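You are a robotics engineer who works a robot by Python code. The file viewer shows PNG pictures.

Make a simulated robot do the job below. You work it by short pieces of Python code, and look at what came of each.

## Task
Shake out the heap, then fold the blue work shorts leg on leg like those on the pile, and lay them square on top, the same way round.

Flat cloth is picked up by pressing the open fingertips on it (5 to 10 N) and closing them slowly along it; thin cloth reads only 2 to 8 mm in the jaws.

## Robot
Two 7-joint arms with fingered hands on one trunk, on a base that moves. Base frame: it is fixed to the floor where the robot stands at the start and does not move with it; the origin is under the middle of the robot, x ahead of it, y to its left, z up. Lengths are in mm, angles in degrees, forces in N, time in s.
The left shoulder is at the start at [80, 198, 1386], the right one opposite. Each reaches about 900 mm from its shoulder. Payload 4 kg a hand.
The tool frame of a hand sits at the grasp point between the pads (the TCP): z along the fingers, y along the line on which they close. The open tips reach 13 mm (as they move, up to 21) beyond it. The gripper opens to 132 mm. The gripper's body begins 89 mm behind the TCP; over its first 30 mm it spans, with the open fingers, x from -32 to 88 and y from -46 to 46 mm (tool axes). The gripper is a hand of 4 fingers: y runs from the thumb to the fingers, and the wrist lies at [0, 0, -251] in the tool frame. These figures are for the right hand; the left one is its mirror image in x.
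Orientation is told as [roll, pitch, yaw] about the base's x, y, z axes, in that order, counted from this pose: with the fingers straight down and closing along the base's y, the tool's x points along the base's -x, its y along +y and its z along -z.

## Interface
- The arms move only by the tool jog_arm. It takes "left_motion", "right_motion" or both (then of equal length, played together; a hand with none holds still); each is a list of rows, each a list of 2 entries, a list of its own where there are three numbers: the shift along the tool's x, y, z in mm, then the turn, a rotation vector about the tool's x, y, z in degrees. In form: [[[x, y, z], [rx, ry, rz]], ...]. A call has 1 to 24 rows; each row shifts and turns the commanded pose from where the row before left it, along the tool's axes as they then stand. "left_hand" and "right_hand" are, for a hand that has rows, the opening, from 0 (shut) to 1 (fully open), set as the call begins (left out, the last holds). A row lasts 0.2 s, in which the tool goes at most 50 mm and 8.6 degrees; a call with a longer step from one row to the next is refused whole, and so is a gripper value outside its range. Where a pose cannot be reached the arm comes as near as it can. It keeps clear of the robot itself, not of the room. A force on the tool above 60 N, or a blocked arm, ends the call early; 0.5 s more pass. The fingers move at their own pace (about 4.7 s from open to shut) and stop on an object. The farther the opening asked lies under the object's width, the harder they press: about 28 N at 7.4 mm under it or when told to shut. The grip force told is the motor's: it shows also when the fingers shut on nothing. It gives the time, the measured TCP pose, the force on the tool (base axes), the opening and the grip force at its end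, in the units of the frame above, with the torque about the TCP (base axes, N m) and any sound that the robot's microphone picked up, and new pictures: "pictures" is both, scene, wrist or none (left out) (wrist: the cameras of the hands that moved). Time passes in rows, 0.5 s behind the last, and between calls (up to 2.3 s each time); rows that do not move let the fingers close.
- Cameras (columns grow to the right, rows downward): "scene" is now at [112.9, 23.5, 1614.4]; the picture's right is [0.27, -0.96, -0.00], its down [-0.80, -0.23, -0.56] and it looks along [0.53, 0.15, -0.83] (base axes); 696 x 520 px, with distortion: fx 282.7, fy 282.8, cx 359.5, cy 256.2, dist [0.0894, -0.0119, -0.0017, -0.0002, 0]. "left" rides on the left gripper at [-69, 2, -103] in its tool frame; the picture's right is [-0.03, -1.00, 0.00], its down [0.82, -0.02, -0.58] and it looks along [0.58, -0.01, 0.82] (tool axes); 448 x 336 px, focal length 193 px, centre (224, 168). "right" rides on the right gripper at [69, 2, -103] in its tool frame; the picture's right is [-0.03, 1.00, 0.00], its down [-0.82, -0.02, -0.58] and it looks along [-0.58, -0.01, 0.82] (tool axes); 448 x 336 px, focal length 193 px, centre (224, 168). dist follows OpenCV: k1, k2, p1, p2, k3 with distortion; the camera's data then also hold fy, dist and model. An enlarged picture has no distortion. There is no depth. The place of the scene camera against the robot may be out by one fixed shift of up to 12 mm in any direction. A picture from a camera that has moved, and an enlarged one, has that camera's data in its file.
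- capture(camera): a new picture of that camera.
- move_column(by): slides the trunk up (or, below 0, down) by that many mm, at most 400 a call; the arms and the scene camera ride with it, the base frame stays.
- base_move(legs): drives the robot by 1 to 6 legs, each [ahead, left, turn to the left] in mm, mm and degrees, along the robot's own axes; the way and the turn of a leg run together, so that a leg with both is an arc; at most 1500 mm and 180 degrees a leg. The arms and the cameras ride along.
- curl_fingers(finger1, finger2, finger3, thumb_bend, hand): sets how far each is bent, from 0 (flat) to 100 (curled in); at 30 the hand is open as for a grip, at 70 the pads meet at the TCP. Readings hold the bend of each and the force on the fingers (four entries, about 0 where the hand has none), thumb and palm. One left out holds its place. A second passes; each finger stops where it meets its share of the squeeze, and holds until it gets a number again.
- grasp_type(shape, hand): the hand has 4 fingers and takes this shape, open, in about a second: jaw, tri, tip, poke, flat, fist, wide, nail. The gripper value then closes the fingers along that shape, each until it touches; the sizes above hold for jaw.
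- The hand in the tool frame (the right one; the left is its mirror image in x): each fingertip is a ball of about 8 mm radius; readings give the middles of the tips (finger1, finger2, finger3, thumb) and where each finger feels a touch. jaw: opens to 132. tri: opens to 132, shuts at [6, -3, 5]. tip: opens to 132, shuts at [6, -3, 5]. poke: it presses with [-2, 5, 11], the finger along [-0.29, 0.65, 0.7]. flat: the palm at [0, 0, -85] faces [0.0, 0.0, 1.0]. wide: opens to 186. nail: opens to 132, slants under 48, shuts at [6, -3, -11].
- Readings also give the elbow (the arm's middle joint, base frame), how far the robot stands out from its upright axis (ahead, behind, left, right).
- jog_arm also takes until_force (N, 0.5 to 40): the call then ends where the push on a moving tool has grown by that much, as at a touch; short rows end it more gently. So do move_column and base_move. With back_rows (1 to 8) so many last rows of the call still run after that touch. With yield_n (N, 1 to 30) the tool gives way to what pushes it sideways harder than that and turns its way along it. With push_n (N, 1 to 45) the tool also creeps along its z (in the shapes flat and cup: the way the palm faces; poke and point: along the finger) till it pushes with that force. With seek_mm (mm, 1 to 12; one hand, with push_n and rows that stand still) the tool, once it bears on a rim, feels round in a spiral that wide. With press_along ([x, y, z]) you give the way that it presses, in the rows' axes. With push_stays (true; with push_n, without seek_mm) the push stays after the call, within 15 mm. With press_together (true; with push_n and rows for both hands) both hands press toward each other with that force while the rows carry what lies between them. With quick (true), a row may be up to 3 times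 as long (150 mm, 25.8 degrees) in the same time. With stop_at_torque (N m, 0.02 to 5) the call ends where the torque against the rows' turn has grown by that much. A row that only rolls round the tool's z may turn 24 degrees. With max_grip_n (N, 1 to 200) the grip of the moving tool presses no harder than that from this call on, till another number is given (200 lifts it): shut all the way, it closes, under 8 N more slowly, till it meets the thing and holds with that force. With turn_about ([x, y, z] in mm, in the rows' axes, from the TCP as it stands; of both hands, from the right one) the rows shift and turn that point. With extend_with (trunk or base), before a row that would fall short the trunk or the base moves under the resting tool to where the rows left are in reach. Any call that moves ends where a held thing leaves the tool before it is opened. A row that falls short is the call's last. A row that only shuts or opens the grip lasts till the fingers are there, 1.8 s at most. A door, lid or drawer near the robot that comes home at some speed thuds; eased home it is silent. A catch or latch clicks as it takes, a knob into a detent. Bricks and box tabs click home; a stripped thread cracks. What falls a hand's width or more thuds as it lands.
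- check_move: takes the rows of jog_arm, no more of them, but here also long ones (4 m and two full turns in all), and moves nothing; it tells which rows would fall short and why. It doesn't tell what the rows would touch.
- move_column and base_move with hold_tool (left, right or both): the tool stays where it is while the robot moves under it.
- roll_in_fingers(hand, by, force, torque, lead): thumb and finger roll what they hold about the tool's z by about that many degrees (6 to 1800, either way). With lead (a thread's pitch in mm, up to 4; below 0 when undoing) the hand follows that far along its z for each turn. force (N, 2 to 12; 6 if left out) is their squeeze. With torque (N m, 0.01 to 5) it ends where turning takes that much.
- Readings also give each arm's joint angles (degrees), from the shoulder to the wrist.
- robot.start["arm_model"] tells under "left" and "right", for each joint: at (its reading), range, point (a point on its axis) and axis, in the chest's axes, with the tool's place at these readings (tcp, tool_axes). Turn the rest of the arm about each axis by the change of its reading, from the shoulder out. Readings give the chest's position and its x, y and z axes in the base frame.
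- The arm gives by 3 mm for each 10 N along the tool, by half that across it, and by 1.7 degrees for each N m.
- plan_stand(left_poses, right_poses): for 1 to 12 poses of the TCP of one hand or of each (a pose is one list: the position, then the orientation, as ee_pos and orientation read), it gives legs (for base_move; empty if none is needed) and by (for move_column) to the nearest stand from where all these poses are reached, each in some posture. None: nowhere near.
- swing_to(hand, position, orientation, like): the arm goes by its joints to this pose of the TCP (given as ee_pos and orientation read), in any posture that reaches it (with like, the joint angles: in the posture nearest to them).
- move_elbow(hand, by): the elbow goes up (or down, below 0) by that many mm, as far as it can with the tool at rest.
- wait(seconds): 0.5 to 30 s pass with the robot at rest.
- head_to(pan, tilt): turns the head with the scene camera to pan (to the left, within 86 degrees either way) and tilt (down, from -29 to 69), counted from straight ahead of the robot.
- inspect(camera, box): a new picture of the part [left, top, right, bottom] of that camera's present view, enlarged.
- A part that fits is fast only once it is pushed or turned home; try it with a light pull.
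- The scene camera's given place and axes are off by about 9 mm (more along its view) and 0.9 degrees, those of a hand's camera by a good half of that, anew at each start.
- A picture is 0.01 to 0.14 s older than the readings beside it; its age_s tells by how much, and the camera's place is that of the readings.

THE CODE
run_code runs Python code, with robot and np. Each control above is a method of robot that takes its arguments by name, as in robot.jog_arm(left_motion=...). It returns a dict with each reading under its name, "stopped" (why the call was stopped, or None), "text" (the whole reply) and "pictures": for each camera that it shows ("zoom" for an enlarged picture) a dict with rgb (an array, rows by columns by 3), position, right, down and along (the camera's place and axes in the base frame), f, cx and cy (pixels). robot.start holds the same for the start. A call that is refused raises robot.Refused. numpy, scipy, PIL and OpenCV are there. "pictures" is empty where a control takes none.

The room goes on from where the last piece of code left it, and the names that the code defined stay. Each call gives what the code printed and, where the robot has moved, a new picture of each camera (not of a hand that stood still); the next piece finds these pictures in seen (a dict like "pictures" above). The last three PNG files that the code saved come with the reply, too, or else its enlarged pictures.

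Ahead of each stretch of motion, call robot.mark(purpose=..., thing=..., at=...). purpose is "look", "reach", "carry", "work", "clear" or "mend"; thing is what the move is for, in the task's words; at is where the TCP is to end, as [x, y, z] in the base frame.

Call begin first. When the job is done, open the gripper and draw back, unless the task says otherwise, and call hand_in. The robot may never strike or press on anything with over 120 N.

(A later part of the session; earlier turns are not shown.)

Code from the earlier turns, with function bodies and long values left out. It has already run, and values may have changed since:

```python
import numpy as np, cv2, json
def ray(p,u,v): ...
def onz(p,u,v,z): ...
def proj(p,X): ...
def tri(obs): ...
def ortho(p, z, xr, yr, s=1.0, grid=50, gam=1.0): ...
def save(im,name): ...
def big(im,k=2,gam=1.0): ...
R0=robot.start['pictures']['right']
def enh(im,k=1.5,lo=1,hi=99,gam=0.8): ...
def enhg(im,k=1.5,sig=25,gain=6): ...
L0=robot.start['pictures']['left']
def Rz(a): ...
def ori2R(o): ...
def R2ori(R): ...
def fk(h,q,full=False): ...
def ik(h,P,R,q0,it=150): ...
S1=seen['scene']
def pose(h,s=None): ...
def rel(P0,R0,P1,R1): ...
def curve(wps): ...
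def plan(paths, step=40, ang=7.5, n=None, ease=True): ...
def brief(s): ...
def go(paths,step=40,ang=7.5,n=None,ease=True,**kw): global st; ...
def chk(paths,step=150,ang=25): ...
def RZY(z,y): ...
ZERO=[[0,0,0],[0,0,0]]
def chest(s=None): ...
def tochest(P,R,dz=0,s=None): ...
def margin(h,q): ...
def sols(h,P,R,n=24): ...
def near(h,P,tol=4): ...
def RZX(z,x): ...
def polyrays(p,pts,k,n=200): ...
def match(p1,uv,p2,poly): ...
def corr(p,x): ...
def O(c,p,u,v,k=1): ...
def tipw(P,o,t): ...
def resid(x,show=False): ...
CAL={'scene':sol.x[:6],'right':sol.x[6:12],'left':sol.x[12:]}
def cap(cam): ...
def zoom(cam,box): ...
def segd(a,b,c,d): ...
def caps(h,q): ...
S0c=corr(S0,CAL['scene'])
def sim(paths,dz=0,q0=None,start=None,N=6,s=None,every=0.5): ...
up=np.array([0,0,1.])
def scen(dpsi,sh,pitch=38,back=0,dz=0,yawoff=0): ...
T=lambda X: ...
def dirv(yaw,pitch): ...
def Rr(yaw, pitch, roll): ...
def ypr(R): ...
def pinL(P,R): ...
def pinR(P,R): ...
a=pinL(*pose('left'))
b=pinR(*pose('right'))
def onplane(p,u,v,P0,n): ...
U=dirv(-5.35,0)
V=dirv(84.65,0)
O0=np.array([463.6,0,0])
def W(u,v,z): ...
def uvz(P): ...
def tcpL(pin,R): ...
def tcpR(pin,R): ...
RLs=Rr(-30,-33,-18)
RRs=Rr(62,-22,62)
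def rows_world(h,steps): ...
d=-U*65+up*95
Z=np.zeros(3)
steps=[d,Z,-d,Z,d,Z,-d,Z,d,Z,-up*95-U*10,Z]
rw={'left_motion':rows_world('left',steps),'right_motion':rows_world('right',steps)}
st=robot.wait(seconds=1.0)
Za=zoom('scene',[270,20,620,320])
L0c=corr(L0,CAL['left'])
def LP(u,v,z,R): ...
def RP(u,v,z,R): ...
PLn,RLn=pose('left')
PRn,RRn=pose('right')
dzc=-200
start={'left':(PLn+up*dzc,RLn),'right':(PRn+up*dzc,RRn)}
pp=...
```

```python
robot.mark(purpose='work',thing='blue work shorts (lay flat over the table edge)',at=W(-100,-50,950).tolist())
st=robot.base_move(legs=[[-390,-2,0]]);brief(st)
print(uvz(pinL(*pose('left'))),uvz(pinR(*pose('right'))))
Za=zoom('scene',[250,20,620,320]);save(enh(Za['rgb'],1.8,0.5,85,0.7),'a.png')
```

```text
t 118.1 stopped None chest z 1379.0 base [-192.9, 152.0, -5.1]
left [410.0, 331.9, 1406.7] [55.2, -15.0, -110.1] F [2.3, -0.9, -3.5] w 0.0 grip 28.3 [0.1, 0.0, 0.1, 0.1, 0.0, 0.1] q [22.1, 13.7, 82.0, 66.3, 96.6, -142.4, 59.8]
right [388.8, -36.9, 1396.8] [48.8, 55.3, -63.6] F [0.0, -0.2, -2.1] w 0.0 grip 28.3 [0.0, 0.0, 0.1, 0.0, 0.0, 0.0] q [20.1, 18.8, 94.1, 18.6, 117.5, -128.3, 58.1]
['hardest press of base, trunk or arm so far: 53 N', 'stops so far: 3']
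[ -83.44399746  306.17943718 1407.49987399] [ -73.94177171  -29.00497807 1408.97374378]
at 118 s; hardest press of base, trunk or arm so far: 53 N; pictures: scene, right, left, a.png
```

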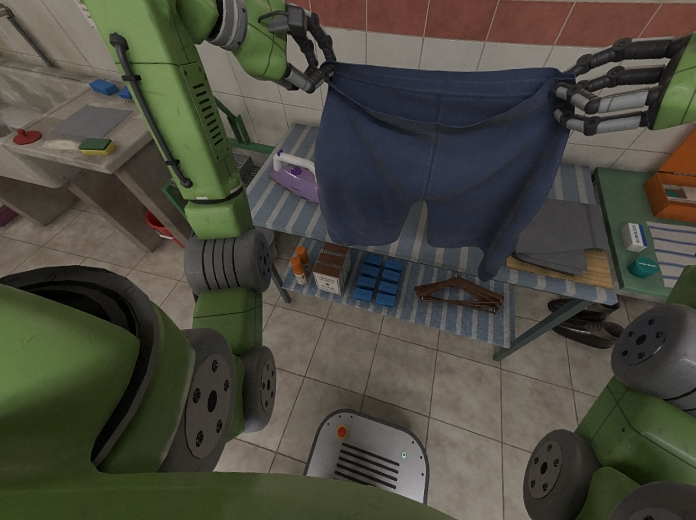

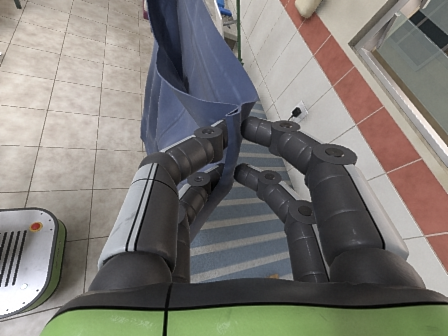

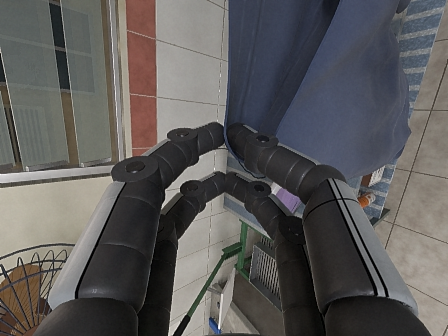

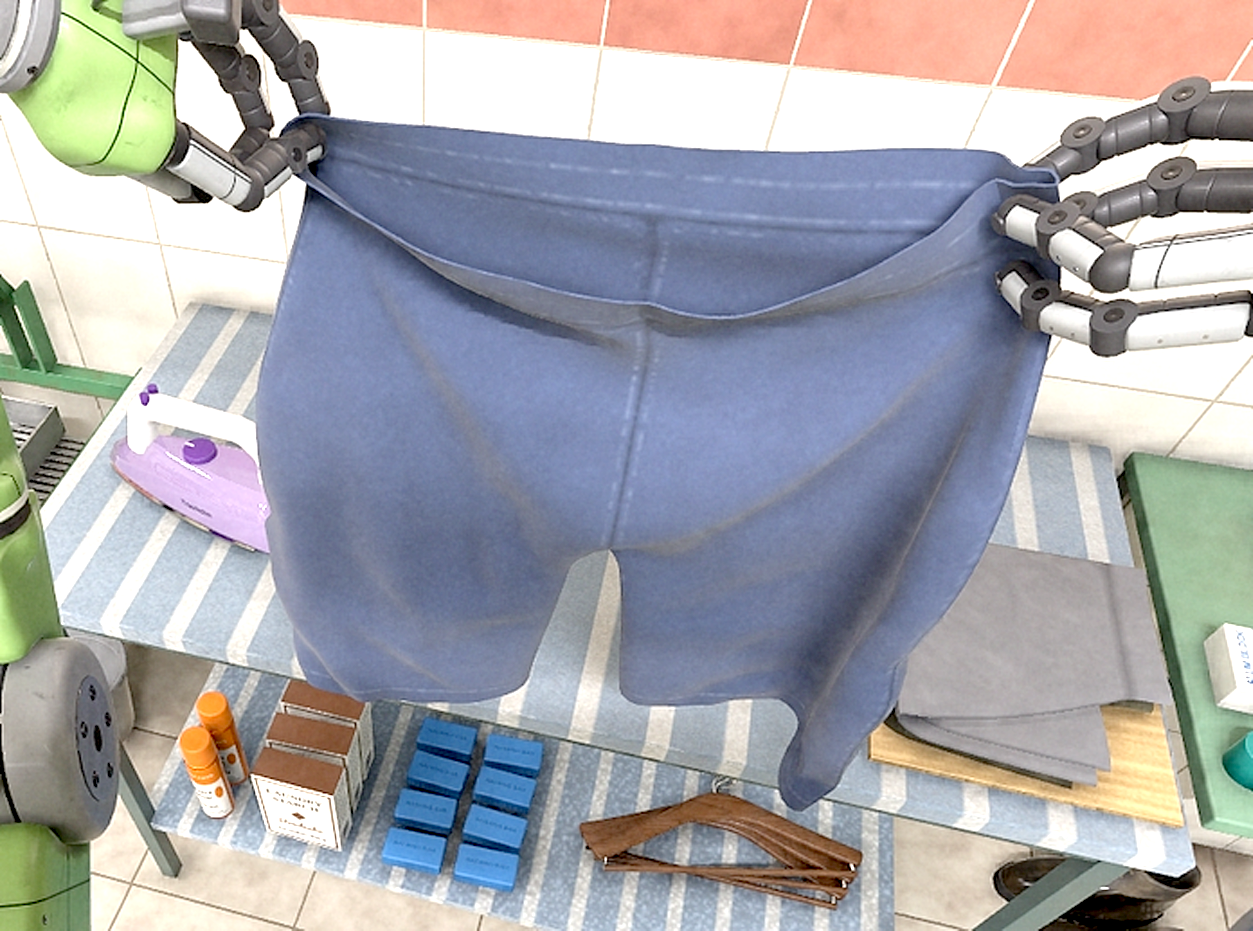

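```python
R0c=corr(R0,CAL['right'])
X,e=tri([(Za,195/1.8,740/1.8),(R0c,1022/2.5,292/2.5)]);print('can',uvz(X),e)
X,e=tri([(Za,252/1.8,772/1.8),(R0c,960/2.5,272/2.5)]);print('box',uvz(X),e)
X,e=tri([(Za,157/1.8,830/1.8),(R0c,1005/2.5,222/2.5)]);print('shelf',uvz(X),e)
print([uvz(onz(Za,u/1.8,v/1.8,817)).round() for u,v in[(60,620),(560,732),(1190,868)]])
```

```text
can [ 87.68597786 658.04623238 426.67816853] [4.300300958075711, 4.300300958075848]
box [ 66.72947063 556.95964281 411.0203013 ] [3.4330432255514824, 3.433043225551432]
shelf [ 18.39040494 744.19329134 223.45274826] [3.6693620820303297, 3.669362082030301]
[array([ -9., 701., 817.]), array([ -6., 116., 817.]), array([   4., -488.,  817.])]
at 118 s; hardest press of base, trunk or arm so far: 53 N; pictures: none, as the robot has not moved
```

```python
st=robot.move_column(by=-180);brief(st)
pp={'left':[LP(-85,306,1100,Rr(-29,-43,-15)),LP(-70,306,935,Rr(-28,-52,-12))],
    'right':[RP(-80,-30,1100,Rr(60,-32,75)),RP(-70,-31,938,Rr(58,-42,92))]}
sim(pp,every=1)
go(pp,step=36,ang=7)
```

```text
t 123.3 stopped None chest z 1202.4 base [-193.3, 152.1, -5.1]
left [404.6, 331.9, 1229.5] [55.4, -14.9, -110.1] F [2.5, -2.3, -3.5] w 0.0 grip 28.1 [0.1, 0.0, 0.0, 0.0, 0.0, 0.0] q [22.0, 13.5, 81.2, 67.5, 96.8, -142.7, 60.1]
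right [383.3, -36.5, 1219.7] [49.2, 55.1, -63.3] F [0.2, -1.8, -0.8] w 0.0 grip 27.6 [0.2, 0.0, 0.1, 0.0, 0.0, 0.0] q [20.1, 18.2, 93.4, 20.4, 117.7, -128.5, 58.5]
['hardest press of base, trunk or arm so far: 53 N', 'stops so far: 3']
0.00  l [22, 14, 81, 67, 97, -143, 60] el[268, 274, -113] r [20, 18, 93, 20, 117, -128, 58] el[263, -265, -64] gap 265 up1-up1 low 975
1.00  l [18, 2, 71, 79, 87, -143, 51] el[247, 253, -181] r [18, 0, 95, 30, 105, -128, 63] el[234, -248, -119] gap 265 up1-up1 low 959
2.00  l [14, -1, 48, 87, 68, -127, 31] el[221, 233, -255] r [14, -11, 86, 34, 85, -115, 63] el[214, -232, -172] gap 258 up1-up1 low 886
t 125.9 stopped None chest z 1197.6 base [-193.3, 152.1, -5.1]
left [423.8, 329.4, 936.8] [37.5, -7.5, -108.7] F [0.5, -1.1, -3.3] w 0.0 grip 28.0 [0.0, 0.0, 0.0, 0.0, 0.0, 0.0] q [14.3, -2.1, 51.2, 85.6, 67.8, -127.2, 31.2]
right [381.0, -37.5, 925.9] [-2.7, 48.0, -125.2] F [-0.6, 1.3, -1.9] w 0.0 grip 28.3 [0.1, 0.1, 0.0, 0.0, 0.1, 0.0] q [14.2, -12.1, 90.9, 29.0, 84.3, -113.8, 61.1]
["left joints allow a turn about the tool's z of: [210.0, -160.0]", "right joints allow a turn about the tool's z of: [110.0, -260.0]", 'hardest press of base, trunk or arm so far: 53 N', 'stops so far: 3']
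at 126 s; hardest press of base, trunk or arm so far: 53 N; pictures: scene, right, left
```

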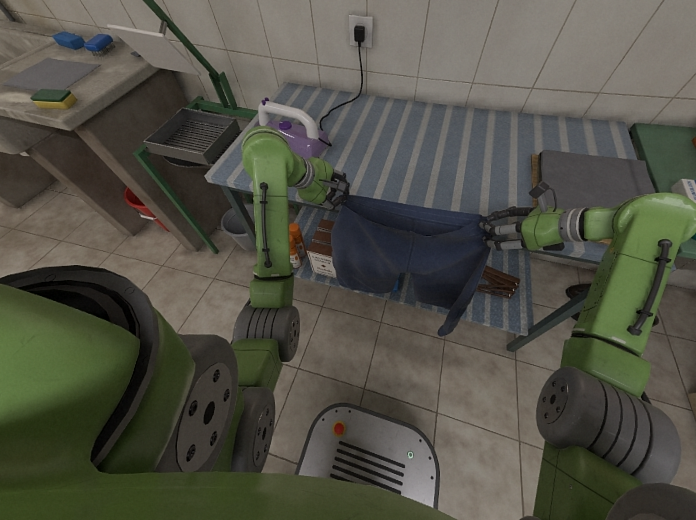

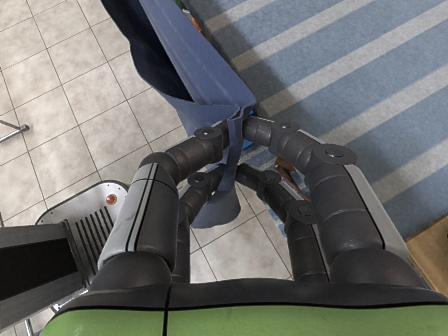

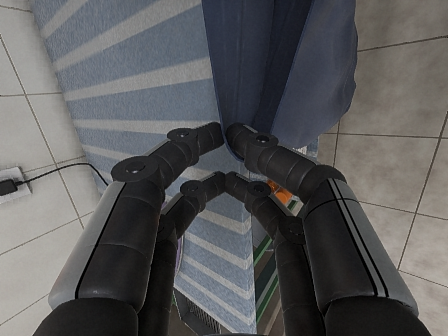

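```python
pp={'left':[LP(0,306,885,Rr(-24,-54,-12)),LP(70,306,872,Rr(-21,-55,-12))],
    'right':[RP(0,-31,890,Rr(52,-45,108)),RP(70,-31,876,Rr(45,-48,120))]}
sim(pp,every=1)
robot.mark(purpose='work',thing='blue work shorts (lay flat over the table edge)',at=W(480,-45,850).tolist())
go(pp,step=22,ang=6)
if not st['stopped']:
    st=robot.base_move(legs=[[375,2,0]]);brief(st)
print(uvz(pinL(*pose('left'))),uvz(pinR(*pose('right'))))
S6=cap('scene');save(enh(zoom('scene',[200,90,620,440])['rgb'],1.8,0.5,95,0.7),'a.png')
```

```text
0.00  l [14, -2, 51, 85, 68, -127, 31] el[220, 233, -250] r [14, -12, 91, 29, 84, -114, 61] el[212, -231, -161] gap 256 up1-up1 low 885
1.00  l [10, 11, 38, 75, 53, -112, 25] el[259, 231, -246] r [10, 2, 78, 21, 72, -99, 72] el[255, -230, -160] gap 265 up1-up1 low 889
2.00  l [8, 26, 29, 61, 45, -101, 21] el[310, 230, -216] r [7, 20, 64, 13, 61, -88, 86] el[306, -224, -139] gap 265 up1-up1 low 903
t 128.5 stopped None chest z 1194.2 base [-193.4, 152.1, -5.1]
left [561.6, 318.2, 876.9] [34.2, -6.7, -101.3] F [0.9, -1.1, -2.6] w 0.0 grip 28.1 [0.0, 0.0, 0.0, 0.1, 0.1, 0.0] q [8.2, 25.1, 32.8, 58.0, 44.7, -100.8, 21.3]
right [512.7, -43.0, 873.2] [-24.2, 35.5, -172.9] F [-2.4, -0.3, -3.0] w 0.0 grip 28.1 [0.1, 0.0, 0.1, 0.0, 0.0, 0.0] q [6.7, 19.7, 63.7, 15.0, 61.7, -89.5, 87.4]
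["left joints allow a turn about the tool's z of: [190.0, -150.0]", "right joints allow a turn about the tool's z of: [90.0, -270.0]", 'hardest press of base, trunk or arm so far: 53 N', 'stops so far: 3']
t 131.6 stopped None chest z 1194.2 base [176.9, 121.0, -5.1]
left [930.6, 288.2, 877.9] [34.3, -6.7, -101.2] F [3.1, -0.2, -2.5] w 0.0 grip 27.9 [0.0, 0.0, 0.0, 0.0, 0.0, 0.1] q [8.3, 24.9, 32.9, 58.3, 44.7, -100.8, 21.3]
right [882.4, -73.6, 874.4] [-24.2, 35.6, -172.8] F [0.5, 0.1, -1.7] w 0.0 grip 27.9 [0.0, 0.0, 0.0, 0.0, 0.0, 0.0] q [6.7, 19.7, 63.8, 15.0, 61.8, -89.5, 87.4]
['hardest press of base, trunk or arm so far: 53 N', 'stops so far: 3']
[440.12725575 311.63017035 874.25687721] [441.12857617 -27.4419209  879.68669454]
at 132 s; hardest press of base, trunk or arm so far: 53 N; pictures: scene, right, left, a.png
```

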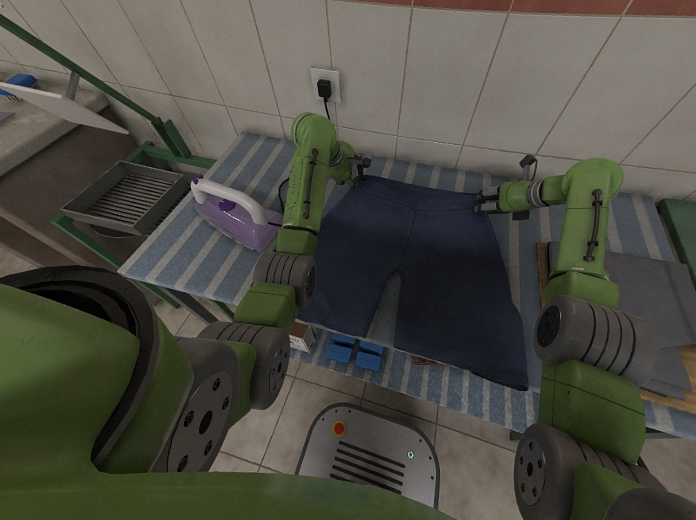

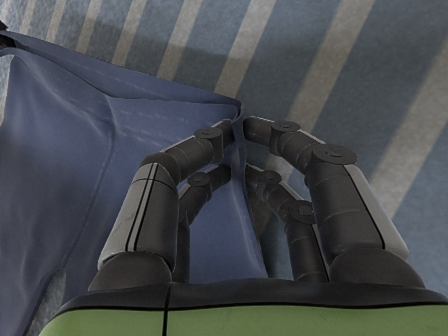

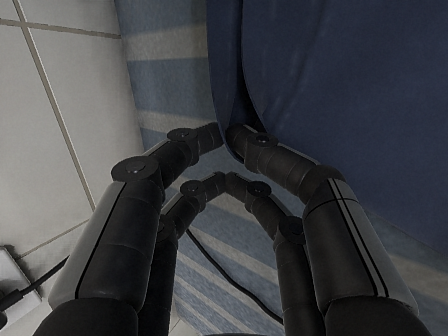

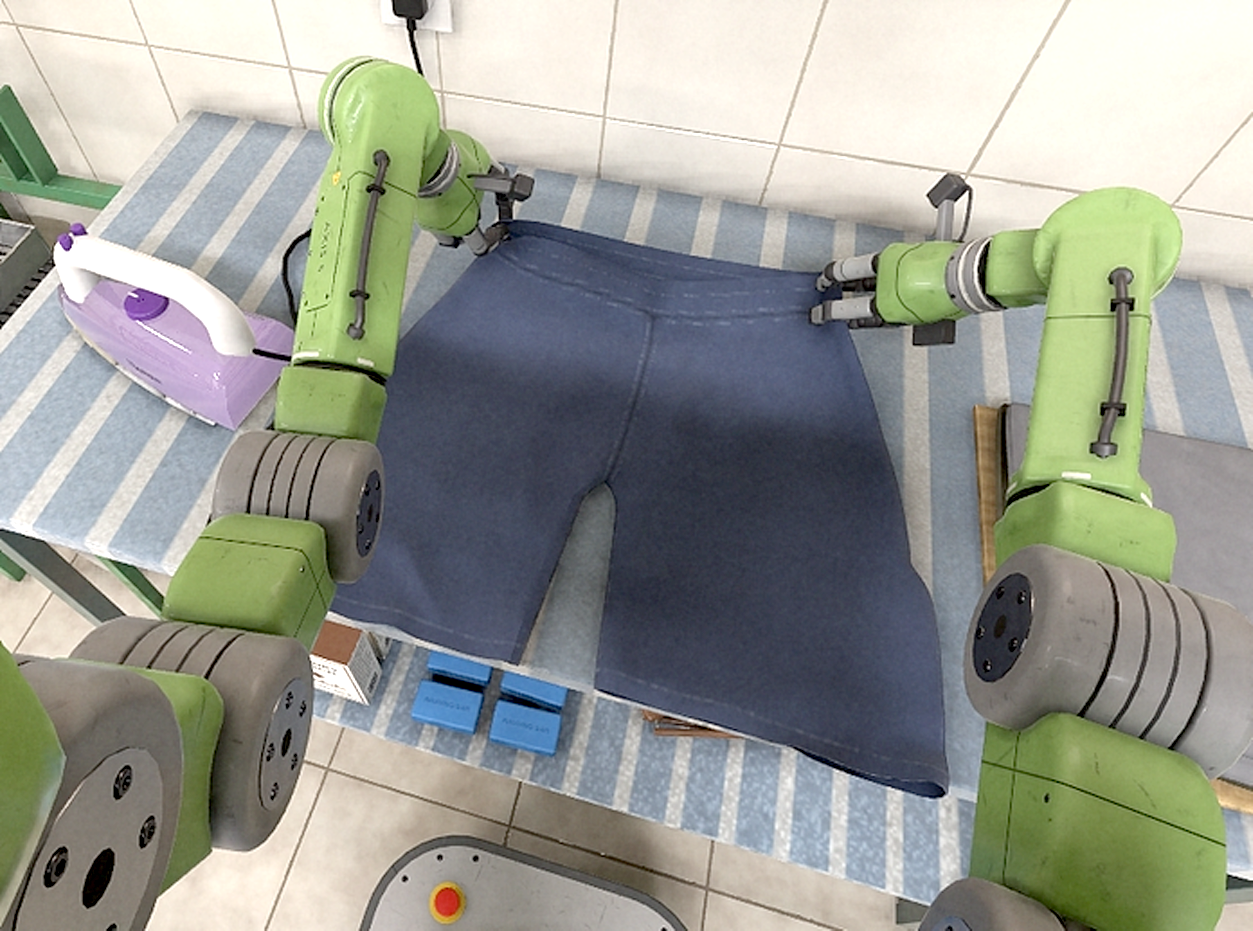

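```python
def orthoT(p,z,ur,vr,s=1.5,grid=50,gam=0.6):
    us=np.arange(ur[1],ur[0],-1/s);vs=np.arange(vr[1],vr[0],-1/s)
    Vv,Uu=np.meshgrid(vs,us)
    P=O0+Uu.reshape(-1,1)*U+Vv.reshape(-1,1)*V+up*z
    uv=proj(p,P).astype(np.float32)
    im=cv2.remap(np.ascontiguousarray(p['rgb']),uv[:,0].reshape(Uu.shape),uv[:,1].reshape(Uu.shape),cv2.INTER_CUBIC)
    im=np.ascontiguousarray((255*np.clip(im/200.,0,1)**gam).astype(np.uint8))
    for x in np.arange(np.ceil(ur[0]/grid)*grid,ur[1],grid):
        r=int(round((ur[1]-x)*s))
        for y in np.arange(np.ceil(vr[0]/grid)*grid,vr[1],grid):
            cv2.drawMarker(im,(int(round((vr[1]-y)*s)),r),(255,255,0),cv2.MARKER_CROSS,5,1)
        cv2.putText(im,str(int(x)),(0,r+4),0,0.4,(255,0,0),1)
    for y in np.arange(np.ceil(vr[0]/grid)*grid,vr[1],grid):
        cv2.putText(im,str(int(y)),(int(round((vr[1]-y)*s))-14,10),0,0.4,(255,0,0),1)
    return im
Za=zoom('scene',[240,140,580,420])
save(orthoT(Za,822,(-60,620),(-260,520)),'a.png')
Zb=zoom('scene',[320,150,420,230]);save(enh(Zb['rgb'],1.7,0.5,80,0.7),'b.png')
```

```text
at 132 s; hardest press of base, trunk or arm so far: 53 N; pictures: a.png, b.png
```

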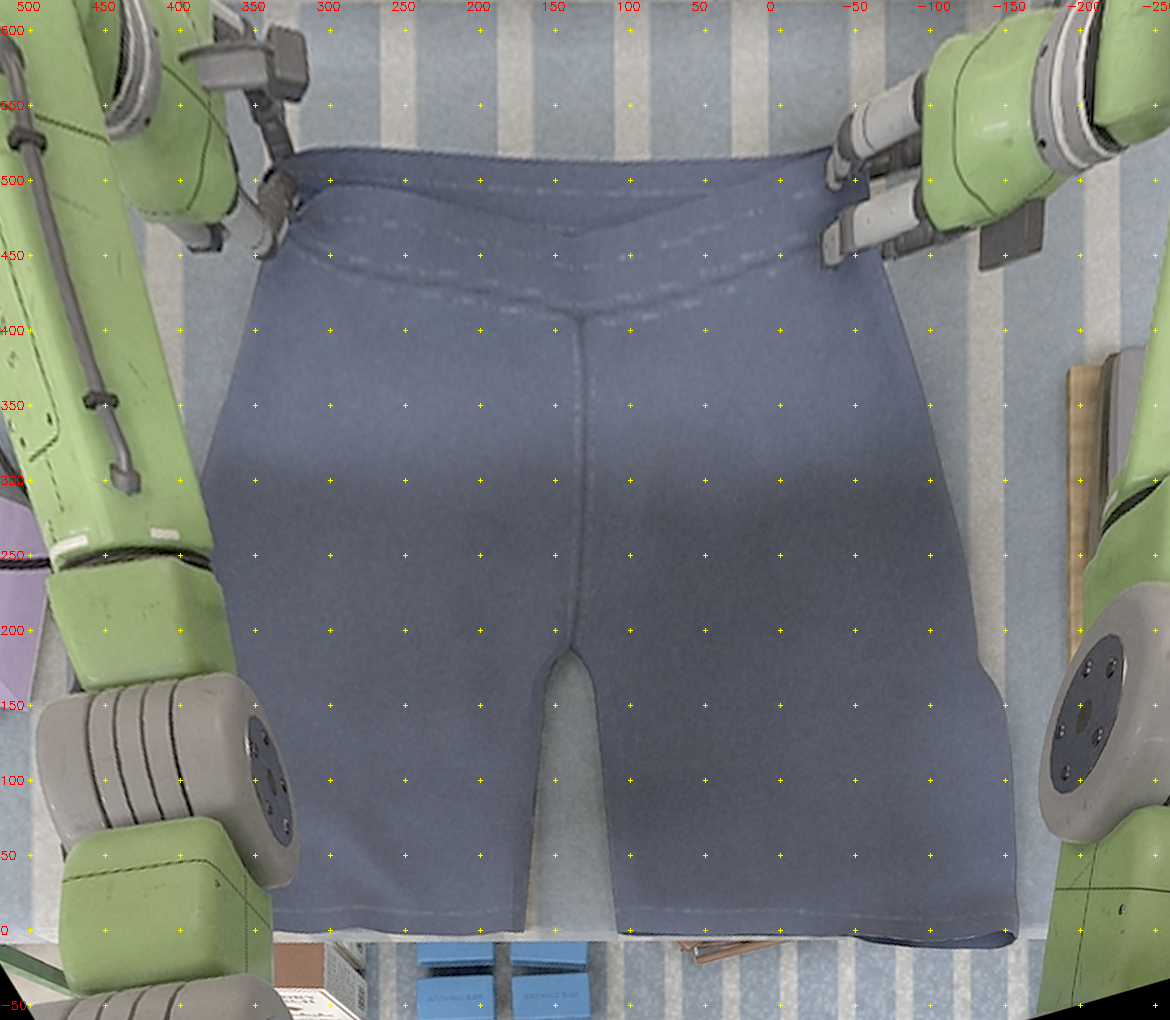

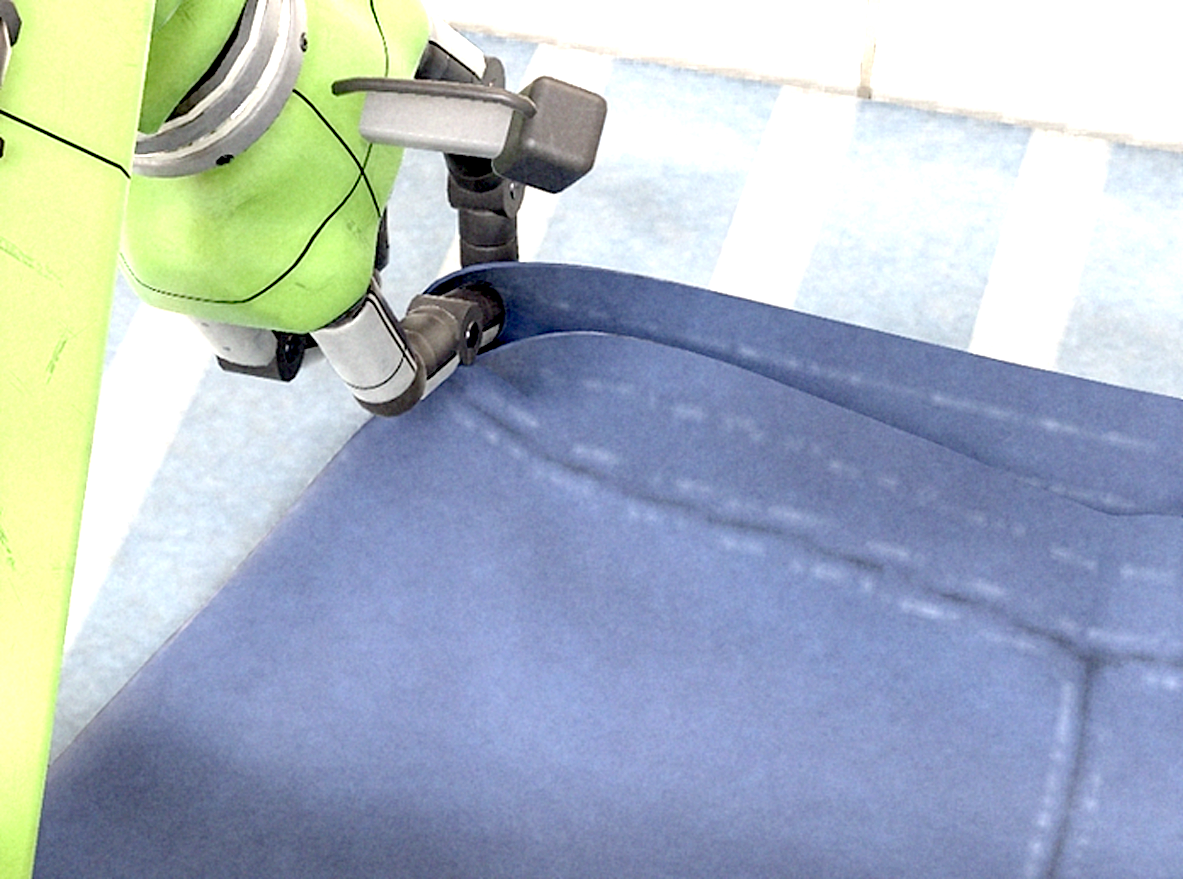

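```python
RL3=Rr(-14,-70,-6);RR3=Rr(47,-50,116)
pp={'left':[LP(476,312,843,RL3)],'right':[RP(470,-27,855,RR3)]}
sim(pp,every=1)
go(pp,step=10,ang=4)
print(uvz(pinL(*pose('left'))),uvz(pinR(*pose('right'))))
for h in('left','right'):
    P,R=pose(h);print((P+np.array(st[h+'_fingertips'])@R.T)[:,2].round())
robot.mark(purpose='clear',thing='blue work shorts',at=W(470,-90,930).tolist())
st=robot.jog_arm(left_motion=[ZERO],right_motion=[ZERO],left_hand=0.14,right_hand=0.16);brief(st)
Zb=zoom('scene',[320,150,420,230]);save(enh(Zb['rgb'],1.7,0.5,80,0.7),'b.png')
```

```text
0.00  l [8, 25, 33, 58, 45, -101, 21] el[310, 231, -210] r [7, 20, 63, 15, 62, -89, 87] el[306, -224, -141] gap 265 up1-up1 low 905
1.00  l [5, 53, 16, 32, 34, -97, 22] el[381, 222, -129] r [6, 35, 46, 11, 60, -86, 78] el[345, -227, -128] gap 265 up1-up1 low 884
t 133.8 stopped None chest z 1190.1 base [177.0, 120.9, -5.1]
left [968.4, 284.1, 848.1] [20.0, -2.0, -98.6] F [0.2, -3.4, -1.4] w 0.0 grip 27.9 [0.0, 0.0, 0.0, 0.1, 0.1, 0.1] q [4.6, 51.5, 19.2, 30.2, 34.3, -97.5, 22.0]
right [913.2, -77.4, 848.7] [-20.3, 35.0, -165.9] F [-1.4, 1.0, -1.5] w 0.0 grip 28.3 [0.1, 0.0, 0.0, 0.0, 0.0, 0.1] q [6.2, 34.2, 44.6, 16.1, 60.4, -88.2, 80.5]
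["left joints allow a turn about the tool's z of: [190.0, -150.0]", "right joints allow a turn about the tool's z of: [90.0, -260.0]", 'hardest press of base, trunk or arm so far: 53 N', 'stops so far: 3']
[477.46903443 311.60464313 842.15434964] [471.50353063 -26.68872498 853.64646039]
[844. 843. 840. 841.]
[851. 831. 836. 855.]
t 135.9 stopped None chest z 1190.4 base [177.0, 120.9, -5.1]
left [967.9, 284.8, 848.7] [20.1, -2.0, -98.6] F [1.4, -1.1, -1.1] w 17.7 grip 0.1 [0.0, 0.0, 0.0, 0.0, 0.1, 0.0] q [4.7, 51.2, 19.5, 30.5, 34.4, -97.6, 22.1]
right [912.8, -78.1, 850.0] [-20.2, 35.0, -165.4] F [-0.6, -2.2, 1.1] w 21.7 grip 0.1 [0.1, 3.4, 0.0, 0.0, 0.0, 0.0] q [6.2, 34.5, 44.5, 15.9, 60.5, -88.6, 80.2]
["left joints allow a turn about the tool's z of: [190.0, -150.0]", "right joints allow a turn about the tool's z of: [90.0, -260.0]", 'hardest press of base, trunk or arm so far: 53 N', 'stops so far: 3']
at 136 s; hardest press of base, trunk or arm so far: 53 N; pictures: scene, right, left, b.png
```

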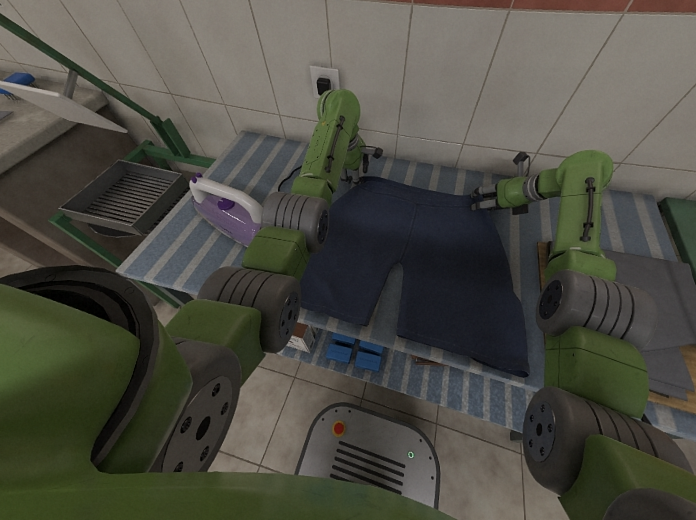

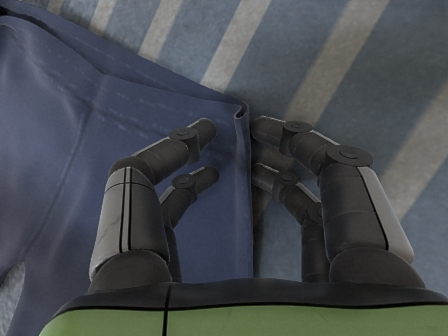

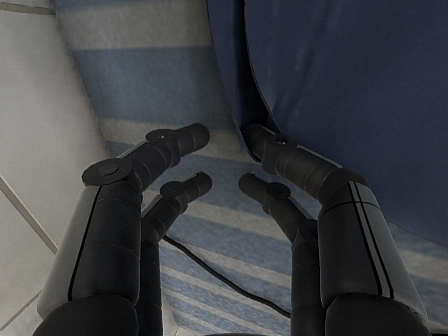

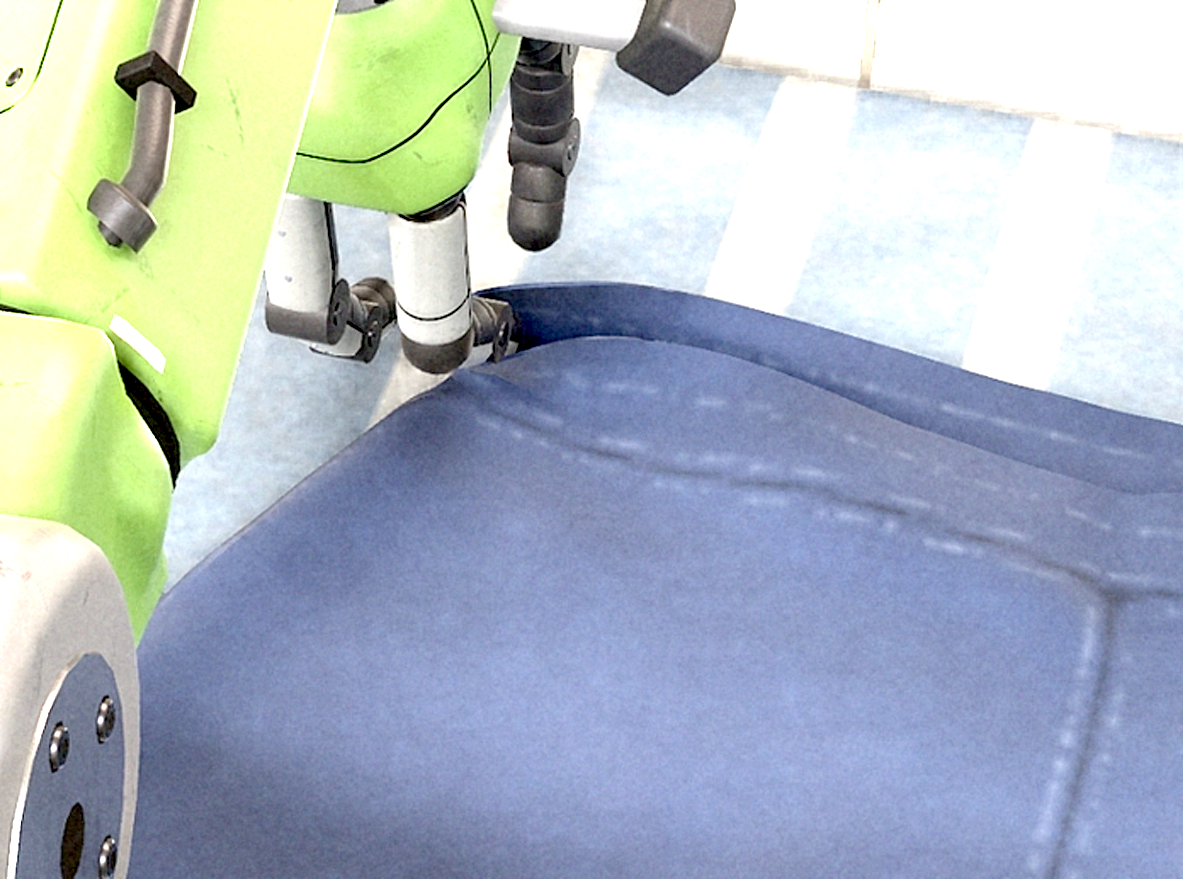

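```python
P,R=pose('right');print('table z',(P+np.array(st['right_fingertips'])@R.T)[:,2]-8)
PLn,RLn=pose('left');PRn,RRn=pose('right')
pp={'left':[(PLn+U*14+V*6+up*22,RLn),(PLn+U*10+V*12+up*95,RLn)],'right':[(PRn-V*18+up*16,RRn),(PRn-V*45+up*90,RRn)]}
go(pp,step=16)
Za=zoom('scene',[240,140,580,420])
save(orthoT(Za,824,(-60,620),(-260,520)),'a.png')
Zb=zoom('left',[170,60,448,300]);save(enh(Zb['rgb'],2.7,0.5,90,0.7),'b.png')
print([ (onz(L0c,*uv,240)-[2,-1,0]).round() for uv in [(211,140),(212,100),(216,88),(228,80),(260,78),(290,82),(303,90),(308,104),(300,145)]])
print([ (onz(S0c,*uv,240)-[2,-1,0]).round() for uv in [(305,473),(312,440),(322,421),(337,411),(350,409),(385,420),(411,433),(423,446),(428,465),(427,500)]])
```

```text
table z [843.17209966 822.70459952 833.66958752 853.32092748]
t 138.0 stopped None chest z 1190.3 base [177.0, 120.9, -5.1]
left [979.4, 296.1, 943.4] [20.1, -1.9, -98.5] F [1.0, 1.1, -2.2] w 18.9 grip 0.2 [0.0, 0.0, 0.0, 0.0, 0.0, 0.0] q [5.7, 60.0, 23.6, 24.1, 38.8, -106.6, 25.7]
right [908.2, -122.9, 939.3] [-20.3, 35.0, -165.5] F [0.3, -0.7, -2.3] w 22.0 grip 0.0 [0.0, 0.1, 0.0, 0.1, 0.0, 0.1] q [10.7, 39.6, 52.1, 11.3, 66.2, -100.6, 86.3]
["left joints allow a turn about the tool's z of: [200.0, -150.0]", "right joints allow a turn about the tool's z of: [90.0, -270.0]", 'hardest press of base, trunk or arm so far: 53 N', 'stops so far: 3']
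[array([-45., 230., 240.]), array([159., 221., 240.]), array([211., 202., 240.]), array([245., 150., 240.]), array([255.,  12., 240.]), array([ 240., -121.,  240.]), array([ 208., -186.,  240.]), array([ 146., -225.,  240.]), array([ -69., -240.,  240.])]
[array([-16., 227., 240.]), array([ 85., 240., 240.]), array([155., 224., 240.]), array([206., 175., 240.]), array([228., 123., 240.]), array([231., -30., 240.]), array([ 218., -141.,  240.]), array([ 190., -194.,  240.]), array([ 138., -220.,  240.]), array([  40., -229.,  240.])]
at 138 s; hardest press of base, trunk or arm so far: 53 N; pictures: scene, right, left, a.png, b.png
```

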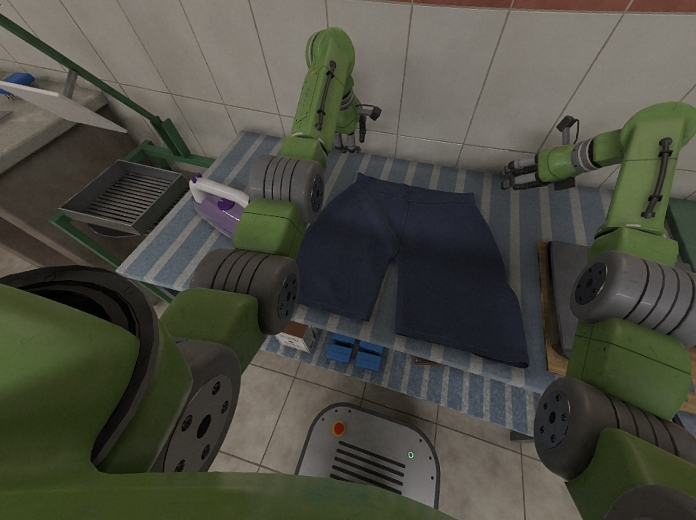

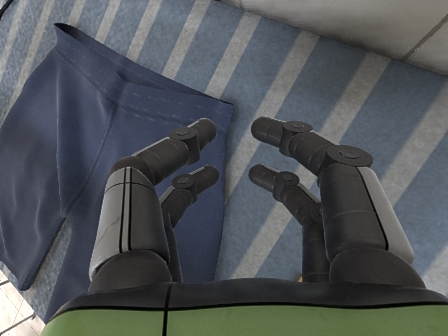

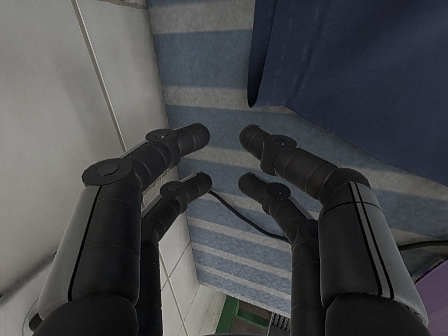

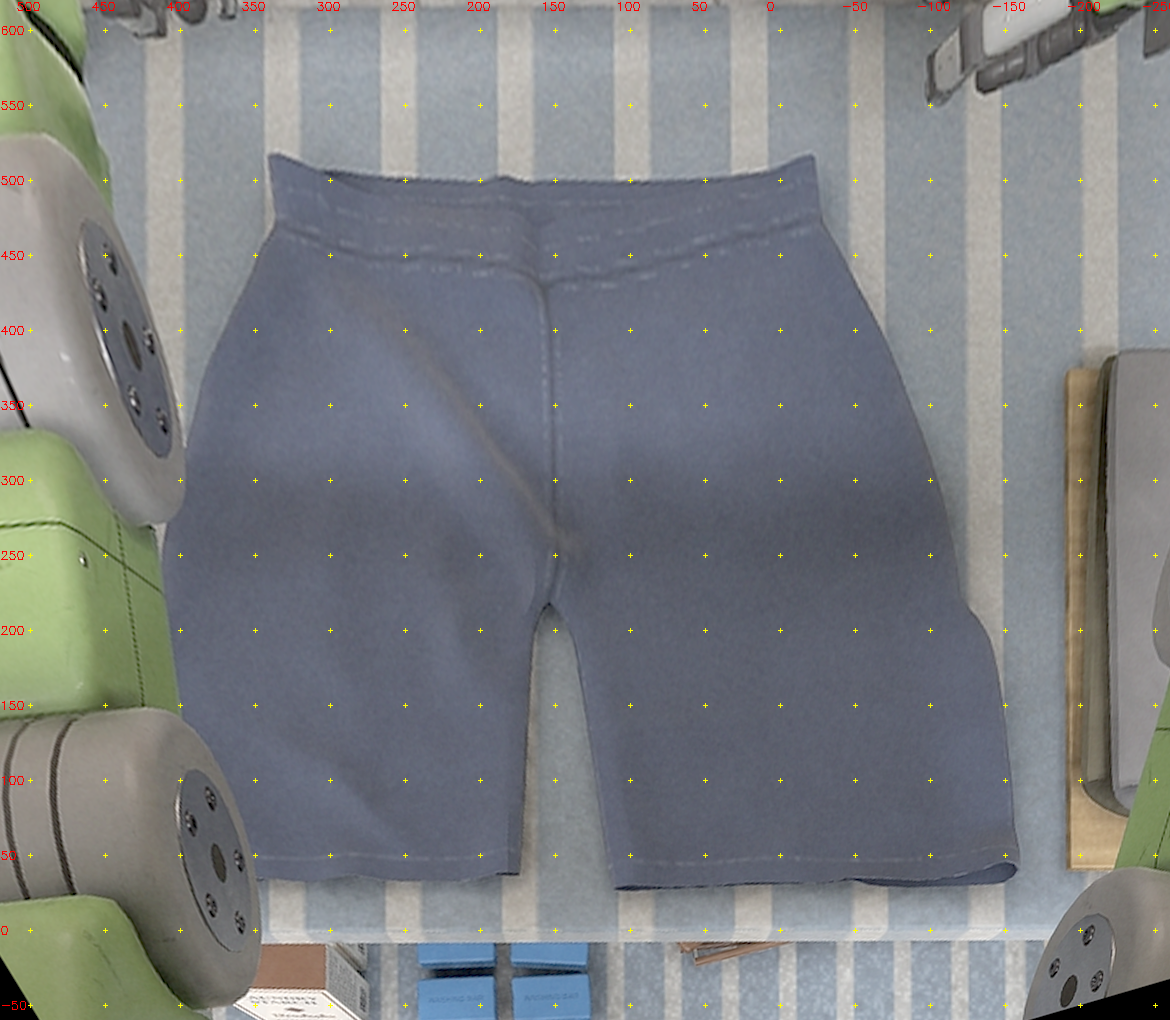

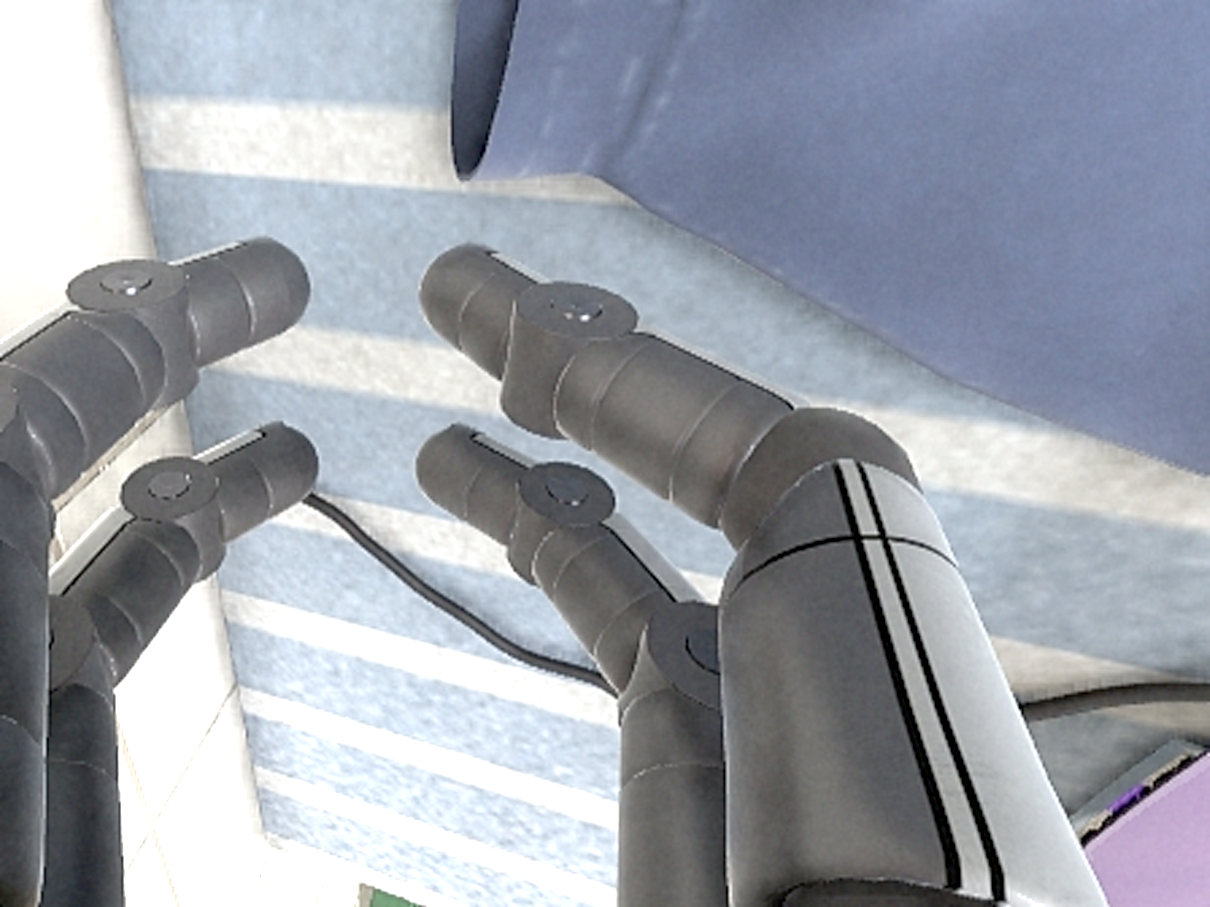

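```python
S7=cap('scene');S1c=corr(S1,CAL['scene'])
print('iron tip top',uvz(tri([(S7,195,181),(S1c,226,232)])[0]).round(),'handle rear',uvz(tri([(S6,258,207),(S1c,273,253)])[0]).round())
print([uvz(onz(S6,u,v,825)).round() for u,v in[(197,213),(258,252),(277,232),(281,214)]])
TZ=822.
def fake(u,v,th,z):
    h=-5.35+th;C=Rz(h);return {'chest position':(W(u,v,z)+C@[3,0,0]).tolist(),'chest axes':C.T.tolist()}
def down(tilt_u,xdir,tilt_v=0):
    z=-up+U*np.tan(np.radians(tilt_u))+V*np.tan(np.radians(tilt_v));return RZX(z,xdir)
IRON=[(W(215,490,900),W(300,720,900),62)]
def evalp(s,PLt,PRt,ql0,qr0,pr=True):
    ql,el=ik('left',*tochest(*PLt,0,s),ql0);qr,er=ik('right',*tochest(*PRt,0,s),qr0)
    c,C=chest(s)
    cl=min(segd(a[1],a[2],b[1],b[2])-a[3]-b[3] for a in caps('left',ql) for b in caps('right',qr))
    ir=min(segd(c+C@a[1],c+C@a[2],I[0],I[1])-a[3]-I[2] for a in caps('left',ql)+caps('right',qr) for I in IRON)
    low=min(min(a[1][2],a[2][2])-a[3] for h,q in(('left',ql),('right',qr)) for a in caps(h,q)[:3])+c[2]
    E=[fk(h,q,True)[2][3].round().astype(int).tolist() for h,q in(('left',ql),('right',qr))]
    if pr: print('L',ql.round().astype(int).tolist(),round(el),E[0],'R',qr.round().astype(int).tolist(),round(er),E[1],'gap',round(cl),'iron',round(ir),'low',round(low))
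    return ql,qr
for th,vb,z in[(-25,480,1230),(-25,540,1230),(-35,520,1230),(-35,580,1230),(-45,600,1230),(-35,540,1190)]:
    print(th,vb,z,end=' ')
    evalp(fake(-305,vb,th,z),(W(495,322,842),down(27,-U)),(W(63,428,835),down(0,U)),[0,40,40,20,45,-100,80],[-30,0,70,60,50,-140,60])
```

```text
iron tip top [252. 704. 920.] handle rear [245. 544. 879.]
[array([219., 736., 825.]), array([142., 507., 825.]), array([218., 488., 825.]), array([283., 506., 825.])]
-25 480 1230 L [-5, 53, 20, 14, 7, -76, 145] 0 [383, 172, -113] R [-48, -22, 88, 38, 49, -133, 162] 0 [150, -118, -189] gap -46 iron 27 low 979
-25 540 1230 L [-9, 80, -15, 14, 0, -66, 149] 12 [407, 143, -68] R [-40, -28, 90, 43, 50, -135, 155] 0 [146, -141, -194] gap 0 iron 27 low 974
-35 520 1230 L [3, 45, 30, 16, 8, -80, 147] 0 [368, 214, -130] R [-51, -15, 84, 36, 49, -133, 155] 0 [159, -100, -189] gap -42 iron 28 low 979
-35 580 1230 L [-1, 75, -12, 19, 2, -71, 152] 2 [407, 189, -86] R [-43, -18, 85, 40, 50, -135, 148] 0 [163, -120, -193] gap 0 iron 27 low 975
-45 600 1230 L [9, 52, 22, 13, 5, -78, 152] 0 [379, 243, -114] R [-48, -8, 78, 35, 49, -133, 142] 0 [177, -88, -189] gap -13 iron 28 low 979
-35 540 1190 L [2, 49, 30, 14, 9, -84, 150] 0 [377, 206, -106] R [-48, -16, 93, 32, 53, -139, 156] 0 [162, -105, -165] gap -34 iron 27 low 963
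at 138 s; hardest press of base, trunk or arm so far: 53 N; pictures: none, as the robot has not moved
```

```python
for th,vb,z in[(0,250,1230),(15,150,1230),(15,200,1230),(25,100,1230),(25,160,1230),(35,60,1230),(35,120,1230)]:
    print(th,vb,z,end=' ')
    evalp(fake(-305,vb,th,z),(W(63,428,835),down(0,U)),(W(495,322,842),down(27,U)),[-30,0,70,60,50,-140,-60],[0,40,40,20,45,-100,120])
print()
for th,vb,z in[(15,-330,1230),(25,-330,1230),(25,-400,1230),(35,-400,1230),(35,-470,1230),(45,-450,1230)]:
    print(th,vb,z,end=' ')
    evalp(fake(-305,vb,th,z),(W(63,-140,850),down(0,U,10)),(W(495,-10,855),down(27,U,25)),[-30,0,70,60,50,-140,-60],[0,40,40,20,45,-100,120])
```

```text
0 250 1230 L [-4, -52, 86, 78, 58, -146, -28] 0 [69, 198, -222] R [-24, 78, -14, 15, 4, -62, 135] 29 [382, -63, -72] gap 116 iron 56 low 946
15 150 1230 L [-4, -35, 81, 66, 60, -148, -41] 0 [129, 194, -227] R [-16, 77, -13, 16, 2, -66, 145] 21 [396, -104, -77] gap 144 iron 56 low 941
15 200 1230 L [-12, -37, 83, 66, 59, -146, -34] 0 [122, 188, -224] R [-13, 75, -12, 19, 4, -68, 141] 1 [399, -126, -86] gap 129 iron 56 low 944
25 100 1230 L [-8, -21, 75, 58, 59, -147, -48] 0 [176, 183, -225] R [-10, 77, -13, 16, 1, -68, 149] 14 [405, -142, -77] gap 155 iron 56 low 943
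25 160 1230 L [-17, -25, 78, 59, 59, -146, -40] 0 [160, 173, -223] R [-5, 54, 17, 17, 7, -77, 145] 0 [384, -170, -118] gap 136 iron 56 low 945
35 60 1230 L [-14, -6, 67, 50, 57, -144, -54] 0 [220, 162, -218] R [-2, 73, -11, 21, 2, -73, 152] 3 [405, -188, -94] gap 160 iron 56 low 950
35 120 1230 L [-22, -12, 71, 52, 57, -144, -46] 0 [198, 150, -219] R [3, 45, 27, 19, 8, -81, 148] 0 [369, -213, -135] gap 143 iron 56 low 949

15 -330 1230 L [-26, -37, 87, 62, 51, -150, -21] 0 [124, 175, -214] R [-20, 70, -9, 25, 19, -55, 143] 53 [382, -88, -106] gap 8 iron 494 low 954
25 -330 1230 L [-35, -26, 83, 55, 50, -149, -23] 0 [150, 148, -212] R [-9, 78, -14, 15, 19, -50, 140] 23 [406, -143, -73] gap 15 iron 484 low 956
25 -400 1230 L [-25, -26, 80, 60, 50, -149, -34] 0 [154, 163, -221] R [-14, 69, -9, 26, 16, -55, 148] 57 [390, -119, -110] gap 31 iron 498 low 947
35 -400 1230 L [-34, -15, 74, 53, 48, -147, -36] 0 [177, 131, -217] R [-4, 79, -14, 14, 16, -49, 145] 27 [410, -178, -71] gap 36 iron 487 low 951
35 -470 1230 L [-24, -12, 70, 56, 48, -145, -47] 0 [195, 145, -222] R [-8, 69, -9, 26, 14, -54, 152] 64 [397, -153, -110] gap 50 iron 503 low 946
45 -450 1230 L [-36, -2, 65, 50, 45, -142, -47] 0 [207, 103, -213] R [4, 78, -14, 16, 14, -50, 148] 26 [409, -223, -76] gap 45 iron 487 low 955
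at 138 s; hardest press of base, trunk or arm so far: 53 N; pictures: none, as the robot has not moved
```

```python
for tv in (-10,-25):
  for th,vb,z in[(25,-260,1210),(35,-260,1210),(35,-330,1210),(45,-300,1210),(45,-370,1210),(54,-370,1210)]:
    print(tv,th,vb,z,end=' ')
    evalp(fake(-305,vb,th,z),(W(63,-140,850),down(0,U,tv)),(W(495,-10,855),down(38,U,22)),[-30,0,70,60,50,-140,-60],[0,40,40,20,45,-100,120])
```

```text
-10 25 -260 1210 L [-33, -28, 90, 51, 68, -144, -21] 0 [151, 152, -197] R [-8, 42, 27, 25, 12, -62, 148] 0 [358, -160, -152] gap 28 iron 463 low 951
-10 35 -260 1210 L [-41, -17, 84, 45, 67, -143, -24] 0 [169, 118, -192] R [4, 27, 40, 32, 15, -68, 148] 0 [325, -213, -180] gap 19 iron 462 low 956
-10 35 -330 1210 L [-32, -18, 85, 45, 70, -147, -30] 0 [180, 135, -192] R [-2, 44, 26, 24, 8, -61, 153] 0 [364, -187, -147] gap 48 iron 463 low 956
-10 45 -300 1210 L [-44, -7, 78, 39, 67, -143, -31] 0 [187, 92, -186] R [12, 23, 44, 33, 15, -70, 150] 0 [309, -247, -185] gap 25 iron 462 low 962
-10 45 -370 1210 L [-35, -5, 77, 38, 69, -146, -37] 0 [207, 106, -185] R [6, 39, 30, 25, 8, -63, 156] 0 [354, -228, -155] gap 53 iron 463 low 963
-10 54 -370 1210 L [-43, 6, 69, 34, 67, -143, -41] 0 [216, 69, -177] R [17, 28, 40, 30, 11, -68, 154] 0 [316, -271, -176] gap 43 iron 462 low 971
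-25 25 -260 1210 L [-23, -30, 88, 51, 80, -140, -29] 0 [151, 167, -202] R [-8, 42, 27, 25, 12, -62, 148] 0 [358, -160, -152] gap 66 iron 454 low 946
-25 35 -260 1210 L [-33, -18, 83, 44, 79, -139, -31] 0 [175, 136, -197] R [4, 27, 40, 32, 15, -68, 148] 0 [325, -213, -180] gap 53 iron 454 low 951
-25 35 -330 1210 L [-23, -16, 84, 40, 84, -144, -36] 0 [191, 150, -190] R [-2, 44, 26, 24, 8, -61, 153] 0 [364, -187, -147] gap 84 iron 454 low 958
-25 45 -300 1210 L [-36, -6, 77, 36, 80, -140, -36] 0 [202, 107, -187] R [12, 23, 44, 33, 15, -70, 150] 0 [309, -247, -185] gap 58 iron 454 low 961
-25 45 -370 1210 L [-28, -2, 76, 31, 83, -145, -42] 0 [226, 119, -178] R [6, 39, 30, 25, 8, -63, 156] 0 [354, -228, -155] gap 87 iron 454 low 970
-25 54 -370 1210 L [-36, 9, 67, 27, 81, -142, -45] 0 [239, 80, -169] R [17, 28, 40, 30, 11, -68, 154] 0 [316, -271, -176] gap 75 iron 454 low 972
at 138 s; hardest press of base, trunk or arm so far: 53 N; pictures: none, as the robot has not moved
```

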